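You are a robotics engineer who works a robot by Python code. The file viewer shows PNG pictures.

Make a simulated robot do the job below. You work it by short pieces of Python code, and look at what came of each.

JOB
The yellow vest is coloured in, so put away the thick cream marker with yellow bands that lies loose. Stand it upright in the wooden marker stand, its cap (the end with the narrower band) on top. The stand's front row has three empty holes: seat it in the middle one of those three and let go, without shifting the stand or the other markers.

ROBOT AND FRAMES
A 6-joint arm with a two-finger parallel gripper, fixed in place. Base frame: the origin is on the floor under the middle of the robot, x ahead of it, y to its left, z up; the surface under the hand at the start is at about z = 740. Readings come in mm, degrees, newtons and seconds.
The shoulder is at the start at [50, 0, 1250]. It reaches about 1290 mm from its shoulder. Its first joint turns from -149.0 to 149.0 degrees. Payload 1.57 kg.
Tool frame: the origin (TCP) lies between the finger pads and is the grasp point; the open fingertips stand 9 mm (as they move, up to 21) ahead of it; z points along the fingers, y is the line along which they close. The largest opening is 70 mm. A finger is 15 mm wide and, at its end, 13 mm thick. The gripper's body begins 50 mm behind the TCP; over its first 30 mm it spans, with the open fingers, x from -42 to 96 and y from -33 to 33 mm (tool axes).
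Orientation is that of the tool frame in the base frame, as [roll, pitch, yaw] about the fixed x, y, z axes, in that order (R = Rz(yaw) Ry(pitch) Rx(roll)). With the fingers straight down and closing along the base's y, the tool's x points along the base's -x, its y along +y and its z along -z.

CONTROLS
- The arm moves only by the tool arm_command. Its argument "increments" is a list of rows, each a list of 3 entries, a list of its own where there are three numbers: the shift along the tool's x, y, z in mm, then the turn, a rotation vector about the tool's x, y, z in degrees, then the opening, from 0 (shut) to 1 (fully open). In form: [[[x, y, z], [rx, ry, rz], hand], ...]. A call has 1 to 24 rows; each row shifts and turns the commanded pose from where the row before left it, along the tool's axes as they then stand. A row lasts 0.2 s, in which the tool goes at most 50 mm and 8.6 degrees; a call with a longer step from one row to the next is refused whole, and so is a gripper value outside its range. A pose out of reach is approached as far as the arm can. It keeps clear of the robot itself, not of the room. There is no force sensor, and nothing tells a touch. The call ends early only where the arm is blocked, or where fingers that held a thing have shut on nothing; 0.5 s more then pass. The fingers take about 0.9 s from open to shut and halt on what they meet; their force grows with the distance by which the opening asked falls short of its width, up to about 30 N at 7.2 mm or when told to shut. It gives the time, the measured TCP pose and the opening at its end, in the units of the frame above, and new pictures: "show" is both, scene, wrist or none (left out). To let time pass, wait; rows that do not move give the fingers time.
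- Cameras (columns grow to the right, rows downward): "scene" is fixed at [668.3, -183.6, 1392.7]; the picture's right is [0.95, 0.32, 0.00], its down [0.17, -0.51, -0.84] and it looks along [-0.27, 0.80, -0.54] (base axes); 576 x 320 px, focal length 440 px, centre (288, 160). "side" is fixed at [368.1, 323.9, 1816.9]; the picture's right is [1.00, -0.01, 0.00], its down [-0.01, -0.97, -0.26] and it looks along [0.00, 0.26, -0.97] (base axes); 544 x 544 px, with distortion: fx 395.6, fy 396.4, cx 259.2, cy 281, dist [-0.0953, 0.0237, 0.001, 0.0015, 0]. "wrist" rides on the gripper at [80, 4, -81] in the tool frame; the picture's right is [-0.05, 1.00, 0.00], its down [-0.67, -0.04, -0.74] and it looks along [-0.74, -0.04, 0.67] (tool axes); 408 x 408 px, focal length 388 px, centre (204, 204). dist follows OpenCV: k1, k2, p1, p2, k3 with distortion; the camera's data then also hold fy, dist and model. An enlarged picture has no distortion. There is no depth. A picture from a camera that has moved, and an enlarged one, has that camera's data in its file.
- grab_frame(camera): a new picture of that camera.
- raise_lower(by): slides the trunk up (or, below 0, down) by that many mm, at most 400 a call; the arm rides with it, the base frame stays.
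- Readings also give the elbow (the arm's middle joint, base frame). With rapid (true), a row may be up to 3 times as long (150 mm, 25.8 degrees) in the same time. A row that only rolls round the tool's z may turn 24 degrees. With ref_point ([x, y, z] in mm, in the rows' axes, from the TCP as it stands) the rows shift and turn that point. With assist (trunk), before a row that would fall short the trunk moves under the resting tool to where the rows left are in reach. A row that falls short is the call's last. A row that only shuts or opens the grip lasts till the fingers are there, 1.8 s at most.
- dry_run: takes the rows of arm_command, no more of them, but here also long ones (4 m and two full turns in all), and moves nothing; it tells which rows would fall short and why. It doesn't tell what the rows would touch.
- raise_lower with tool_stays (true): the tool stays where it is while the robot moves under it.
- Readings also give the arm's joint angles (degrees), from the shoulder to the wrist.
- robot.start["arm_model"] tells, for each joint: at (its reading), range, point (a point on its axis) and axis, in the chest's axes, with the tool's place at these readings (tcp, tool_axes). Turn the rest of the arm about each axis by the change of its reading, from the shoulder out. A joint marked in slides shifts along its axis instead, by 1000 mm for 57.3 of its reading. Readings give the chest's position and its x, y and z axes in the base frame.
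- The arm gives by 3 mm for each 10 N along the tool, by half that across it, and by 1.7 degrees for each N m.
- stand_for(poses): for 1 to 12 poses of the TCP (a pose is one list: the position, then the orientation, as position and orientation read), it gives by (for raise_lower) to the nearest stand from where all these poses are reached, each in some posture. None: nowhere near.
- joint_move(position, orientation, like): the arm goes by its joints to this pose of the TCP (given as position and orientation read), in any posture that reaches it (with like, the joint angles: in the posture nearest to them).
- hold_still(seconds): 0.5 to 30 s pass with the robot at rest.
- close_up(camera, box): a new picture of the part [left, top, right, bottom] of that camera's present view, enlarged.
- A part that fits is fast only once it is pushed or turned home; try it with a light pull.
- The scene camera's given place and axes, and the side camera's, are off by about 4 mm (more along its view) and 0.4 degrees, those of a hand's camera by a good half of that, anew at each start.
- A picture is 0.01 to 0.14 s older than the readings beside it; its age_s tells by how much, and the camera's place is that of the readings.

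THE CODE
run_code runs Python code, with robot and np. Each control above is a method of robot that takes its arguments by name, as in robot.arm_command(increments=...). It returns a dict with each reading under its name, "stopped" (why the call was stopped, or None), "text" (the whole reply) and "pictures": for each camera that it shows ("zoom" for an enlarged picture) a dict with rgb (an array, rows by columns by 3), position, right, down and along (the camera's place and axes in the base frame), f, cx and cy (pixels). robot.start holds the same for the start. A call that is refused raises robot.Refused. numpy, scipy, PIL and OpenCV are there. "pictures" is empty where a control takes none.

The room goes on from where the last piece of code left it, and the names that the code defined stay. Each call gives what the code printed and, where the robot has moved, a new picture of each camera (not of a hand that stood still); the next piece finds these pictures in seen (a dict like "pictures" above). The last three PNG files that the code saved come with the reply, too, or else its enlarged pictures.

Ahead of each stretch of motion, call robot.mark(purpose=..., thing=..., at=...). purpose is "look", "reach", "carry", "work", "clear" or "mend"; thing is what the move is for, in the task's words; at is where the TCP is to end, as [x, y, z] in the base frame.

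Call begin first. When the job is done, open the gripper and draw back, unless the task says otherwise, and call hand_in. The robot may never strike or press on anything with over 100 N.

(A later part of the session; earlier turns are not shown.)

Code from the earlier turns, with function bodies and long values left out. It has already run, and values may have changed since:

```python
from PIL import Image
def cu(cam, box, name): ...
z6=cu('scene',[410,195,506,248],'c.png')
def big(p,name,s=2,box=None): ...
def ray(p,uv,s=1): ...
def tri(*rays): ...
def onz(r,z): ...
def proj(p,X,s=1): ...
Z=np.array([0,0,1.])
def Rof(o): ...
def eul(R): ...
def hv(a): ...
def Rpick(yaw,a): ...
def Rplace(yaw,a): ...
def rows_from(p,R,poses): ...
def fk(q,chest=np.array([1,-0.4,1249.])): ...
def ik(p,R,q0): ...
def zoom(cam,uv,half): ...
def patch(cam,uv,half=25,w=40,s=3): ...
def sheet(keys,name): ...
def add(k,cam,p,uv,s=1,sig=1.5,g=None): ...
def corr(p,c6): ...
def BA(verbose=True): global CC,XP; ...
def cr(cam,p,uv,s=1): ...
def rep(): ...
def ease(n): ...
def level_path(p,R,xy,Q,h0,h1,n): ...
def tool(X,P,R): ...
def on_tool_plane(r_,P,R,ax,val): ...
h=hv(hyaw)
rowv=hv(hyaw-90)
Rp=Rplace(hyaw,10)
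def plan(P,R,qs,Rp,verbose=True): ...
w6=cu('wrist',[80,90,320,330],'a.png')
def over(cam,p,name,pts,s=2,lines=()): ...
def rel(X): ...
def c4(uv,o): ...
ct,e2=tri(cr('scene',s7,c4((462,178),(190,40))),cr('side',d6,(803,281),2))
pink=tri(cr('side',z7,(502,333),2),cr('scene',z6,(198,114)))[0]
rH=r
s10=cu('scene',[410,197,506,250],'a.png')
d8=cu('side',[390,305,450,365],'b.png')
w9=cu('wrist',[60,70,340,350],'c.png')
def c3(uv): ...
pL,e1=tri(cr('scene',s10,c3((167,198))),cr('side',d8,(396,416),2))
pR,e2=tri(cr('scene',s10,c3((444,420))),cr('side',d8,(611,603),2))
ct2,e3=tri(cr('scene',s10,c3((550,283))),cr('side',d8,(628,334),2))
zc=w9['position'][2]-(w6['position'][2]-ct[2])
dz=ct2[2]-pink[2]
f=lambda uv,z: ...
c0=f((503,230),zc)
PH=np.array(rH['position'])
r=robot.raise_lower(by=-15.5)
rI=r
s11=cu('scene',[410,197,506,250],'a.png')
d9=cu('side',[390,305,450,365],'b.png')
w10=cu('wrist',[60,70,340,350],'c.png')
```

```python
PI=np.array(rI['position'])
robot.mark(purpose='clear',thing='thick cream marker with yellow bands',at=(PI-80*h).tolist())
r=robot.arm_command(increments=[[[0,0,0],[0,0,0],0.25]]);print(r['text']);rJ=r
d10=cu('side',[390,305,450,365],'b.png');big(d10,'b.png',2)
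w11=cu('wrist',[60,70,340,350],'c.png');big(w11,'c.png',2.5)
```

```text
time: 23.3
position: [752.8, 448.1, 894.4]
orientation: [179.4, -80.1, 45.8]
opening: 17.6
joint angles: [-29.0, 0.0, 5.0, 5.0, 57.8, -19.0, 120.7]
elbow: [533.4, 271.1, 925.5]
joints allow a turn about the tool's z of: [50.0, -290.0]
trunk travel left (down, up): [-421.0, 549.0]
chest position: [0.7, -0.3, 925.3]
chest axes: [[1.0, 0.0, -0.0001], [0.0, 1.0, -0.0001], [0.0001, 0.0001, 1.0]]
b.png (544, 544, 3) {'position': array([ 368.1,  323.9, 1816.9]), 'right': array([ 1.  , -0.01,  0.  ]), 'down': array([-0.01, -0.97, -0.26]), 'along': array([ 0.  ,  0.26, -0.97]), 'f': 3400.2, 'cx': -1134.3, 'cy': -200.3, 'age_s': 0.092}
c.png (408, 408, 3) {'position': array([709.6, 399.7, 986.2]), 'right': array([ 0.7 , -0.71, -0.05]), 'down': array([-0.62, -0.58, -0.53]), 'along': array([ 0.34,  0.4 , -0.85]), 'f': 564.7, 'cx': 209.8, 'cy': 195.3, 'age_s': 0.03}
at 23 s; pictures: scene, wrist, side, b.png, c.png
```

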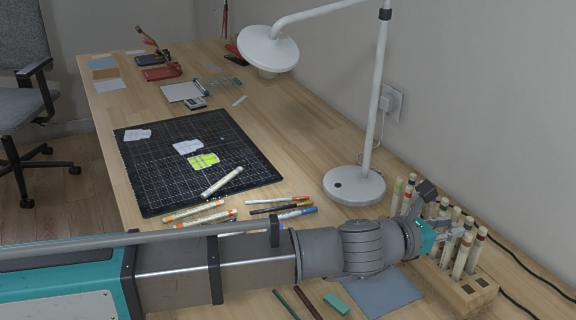

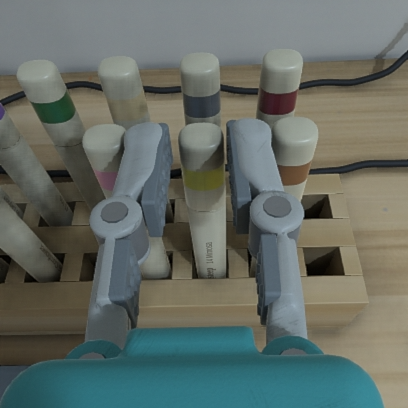

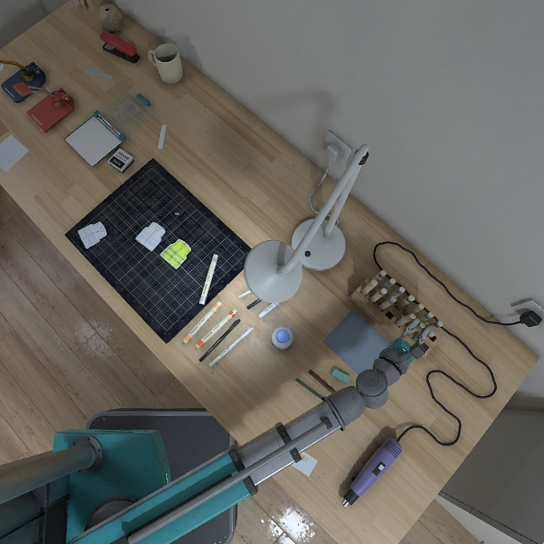

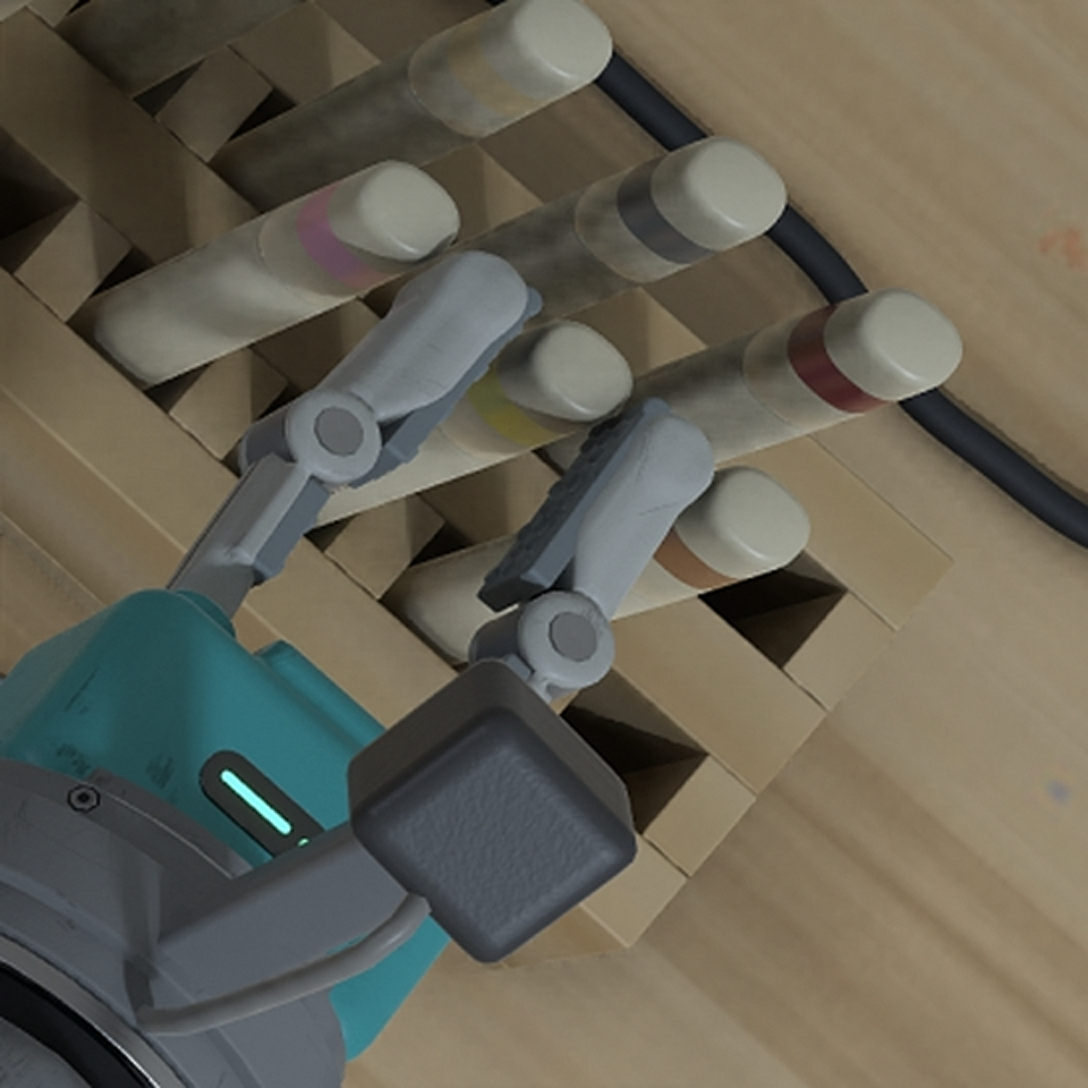

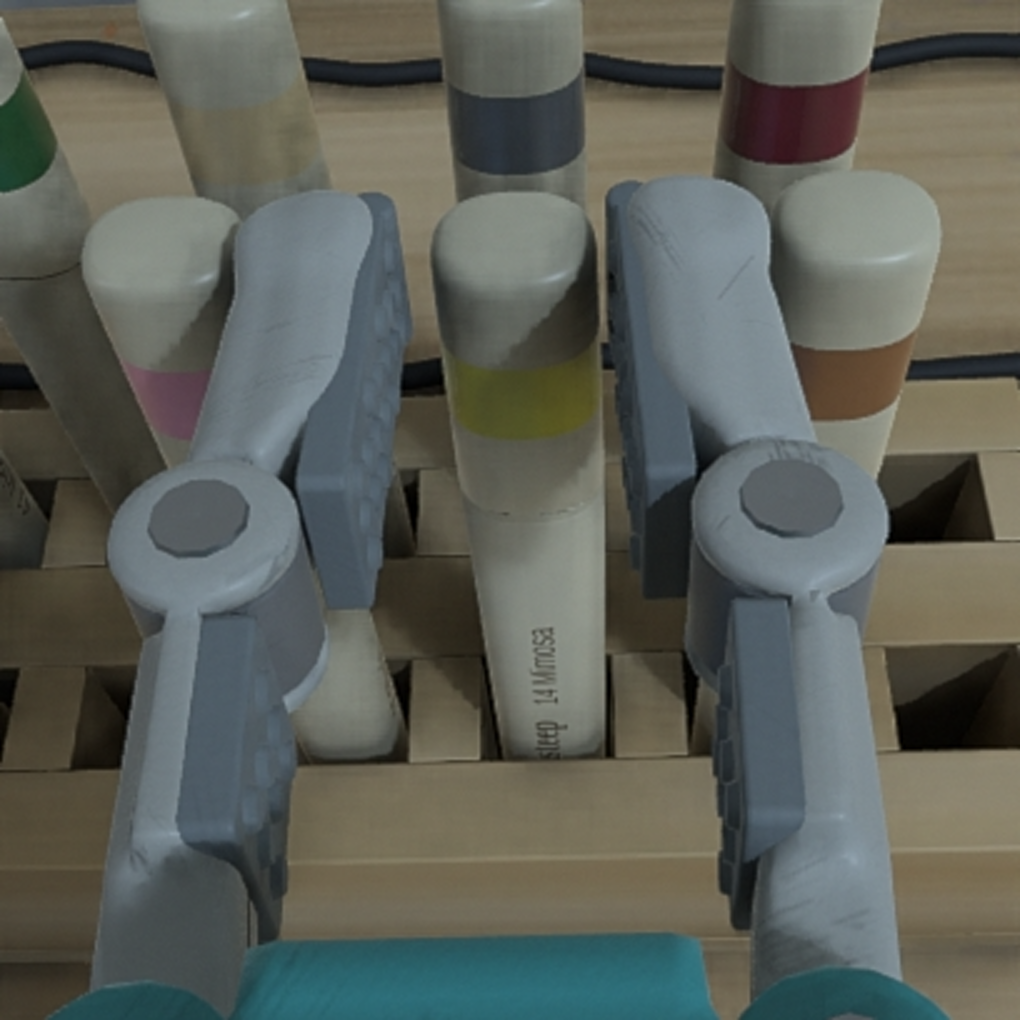

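```python
robot.mark(purpose='clear',thing='thick cream marker with yellow bands',at=(PI-80*h+55*Z).tolist())
r=robot.raise_lower(by=55);print(r['position'],r['stopped'])
ss=np.r_[0,ease(6)]
rows=[[(Rp.T@(-80*h*(b-a))).tolist(),[0,0,0],float(0.25+0.75*b)] for a,b in zip(ss,ss[1:])]
r=robot.arm_command(increments=rows);print(r['text'])
e1=cu('scene',[370,165,520,320],'a.png');big(e1,'a.png',2)
e2=cu('side',[380,295,450,365],'b.png');big(e2,'b.png',2)
e3=cu('scene',[410,195,506,248],'c.png')
Image.fromarray(np.vstack([z6['rgb'],e3['rgb']])).save('c.png')
```

```text
[753.0, 449.0, 948.7] None
time: 25.8
position: [696.8, 391.8, 947.2]
orientation: [179.3, -80.2, 45.9]
opening: 70.1
joint angles: [-26.8, 0.0, 2.8, 2.8, 61.2, -20.9, 117.1]
elbow: [475.5, 216.6, 981.7]
joints allow a turn about the tool's z of: [50.0, -290.0]
trunk travel left (down, up): [-476.0, 494.0]
chest position: [0.2, -0.7, 981.6]
chest axes: [[1.0, 0.0, 0.0], [0.0, 1.0, 0.0], [0.0, 0.0, 1.0]]
a.png (320, 576, 3) {'position': array([ 668.3, -183.6, 1392.7]), 'right': array([0.95, 0.32, 0.  ]), 'down': array([ 0.17, -0.51, -0.84]), 'along': array([-0.27,  0.8 , -0.54]), 'f': 907.6, 'cx': -18.6, 'cy': -10.3, 'age_s': 0.122}
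b.png (544, 544, 3) {'position': array([ 368.1,  323.9, 1816.9]), 'right': array([ 1.  , -0.01,  0.  ]), 'down': array([-0.01, -0.97, -0.26]), 'along': array([ 0.  ,  0.26, -0.97]), 'f': 2927.8, 'cx': -901.1, 'cy': -97.3, 'age_s': 0.085}
c.png (320, 576, 3) {'position': array([ 668.3, -183.6, 1392.7]), 'right': array([0.95, 0.32, 0.  ]), 'down': array([ 0.17, -0.51, -0.84]), 'along': array([-0.27,  0.8 , -0.54]), 'f': 2637.6, 'cx': -732.0, 'cy': -209.0, 'age_s': 0.122}
at 26 s; pictures: scene, wrist, side, a.png, b.png, c.png
```

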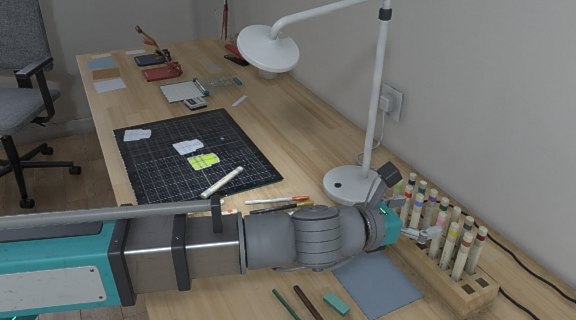

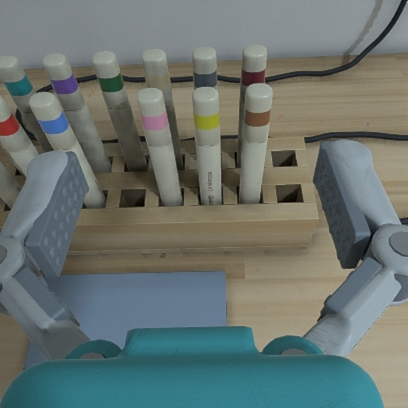

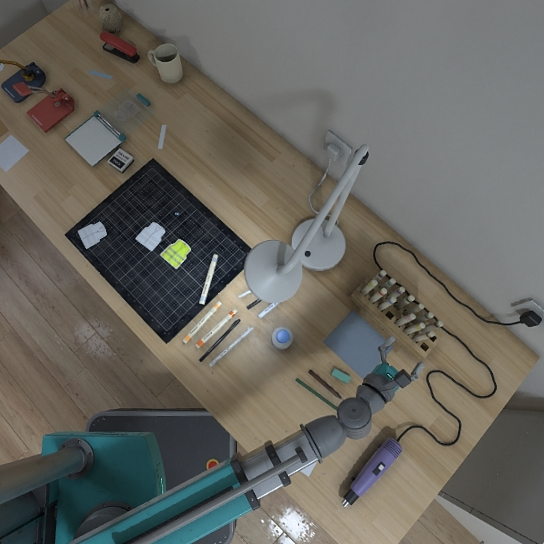

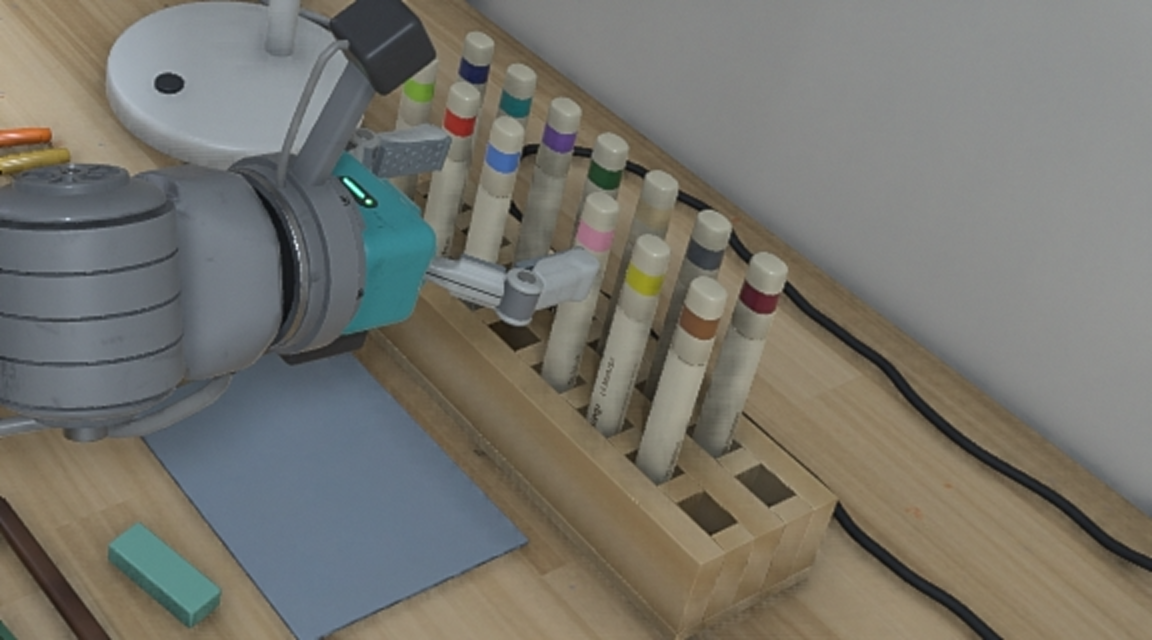

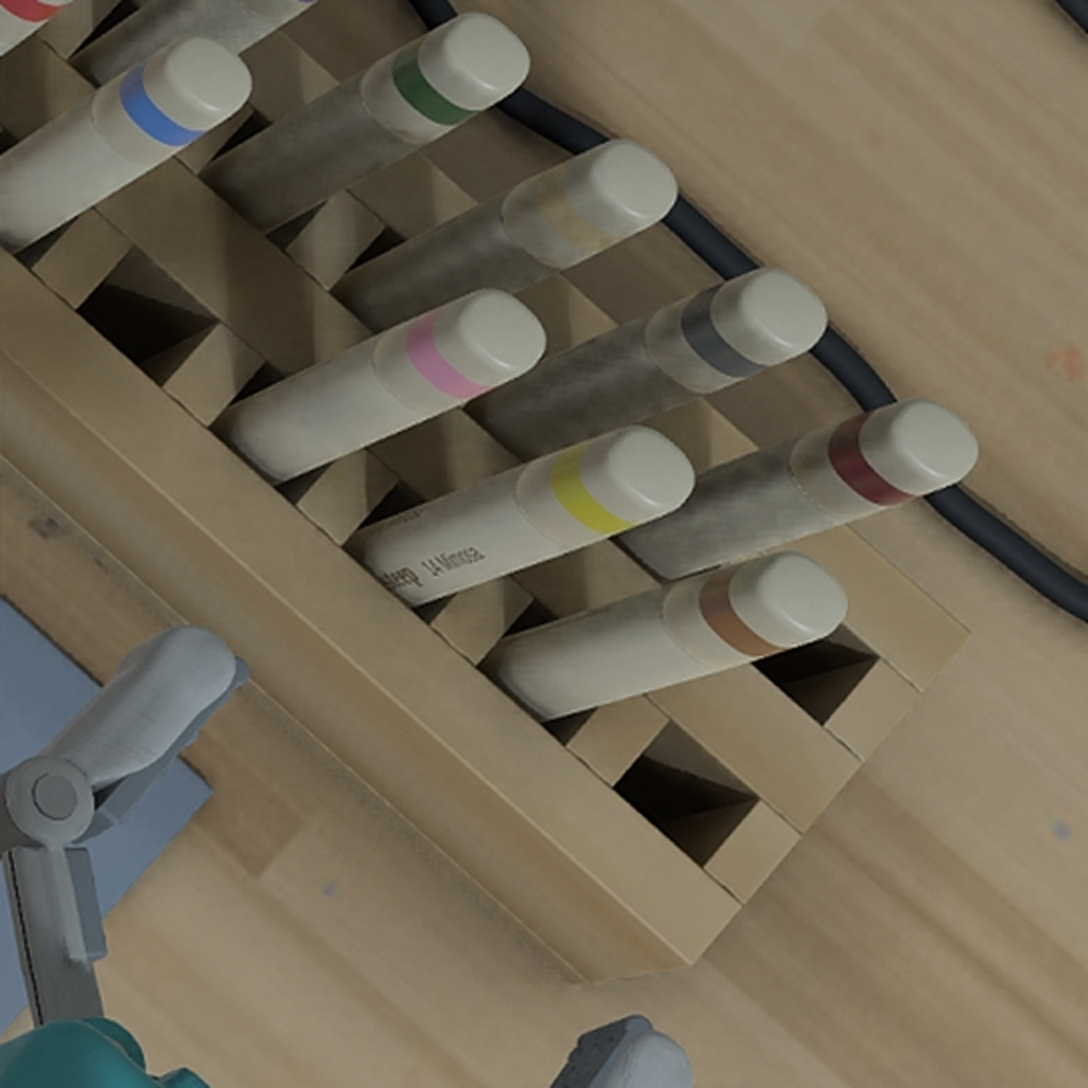

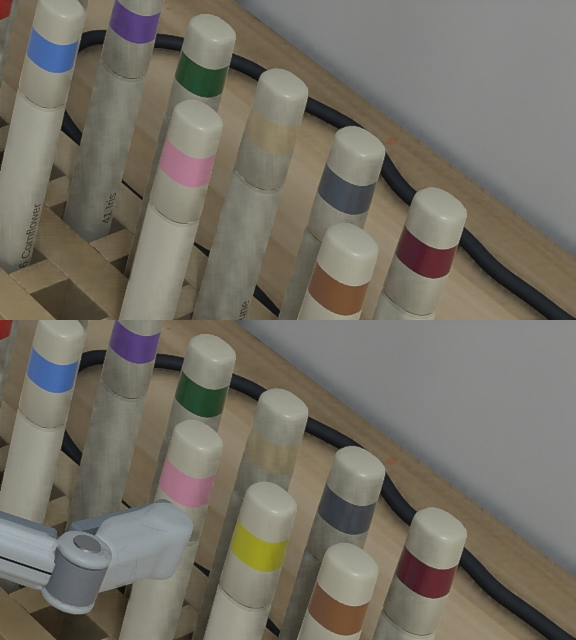

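Request:
hand_in()

```text
Handed in.
```

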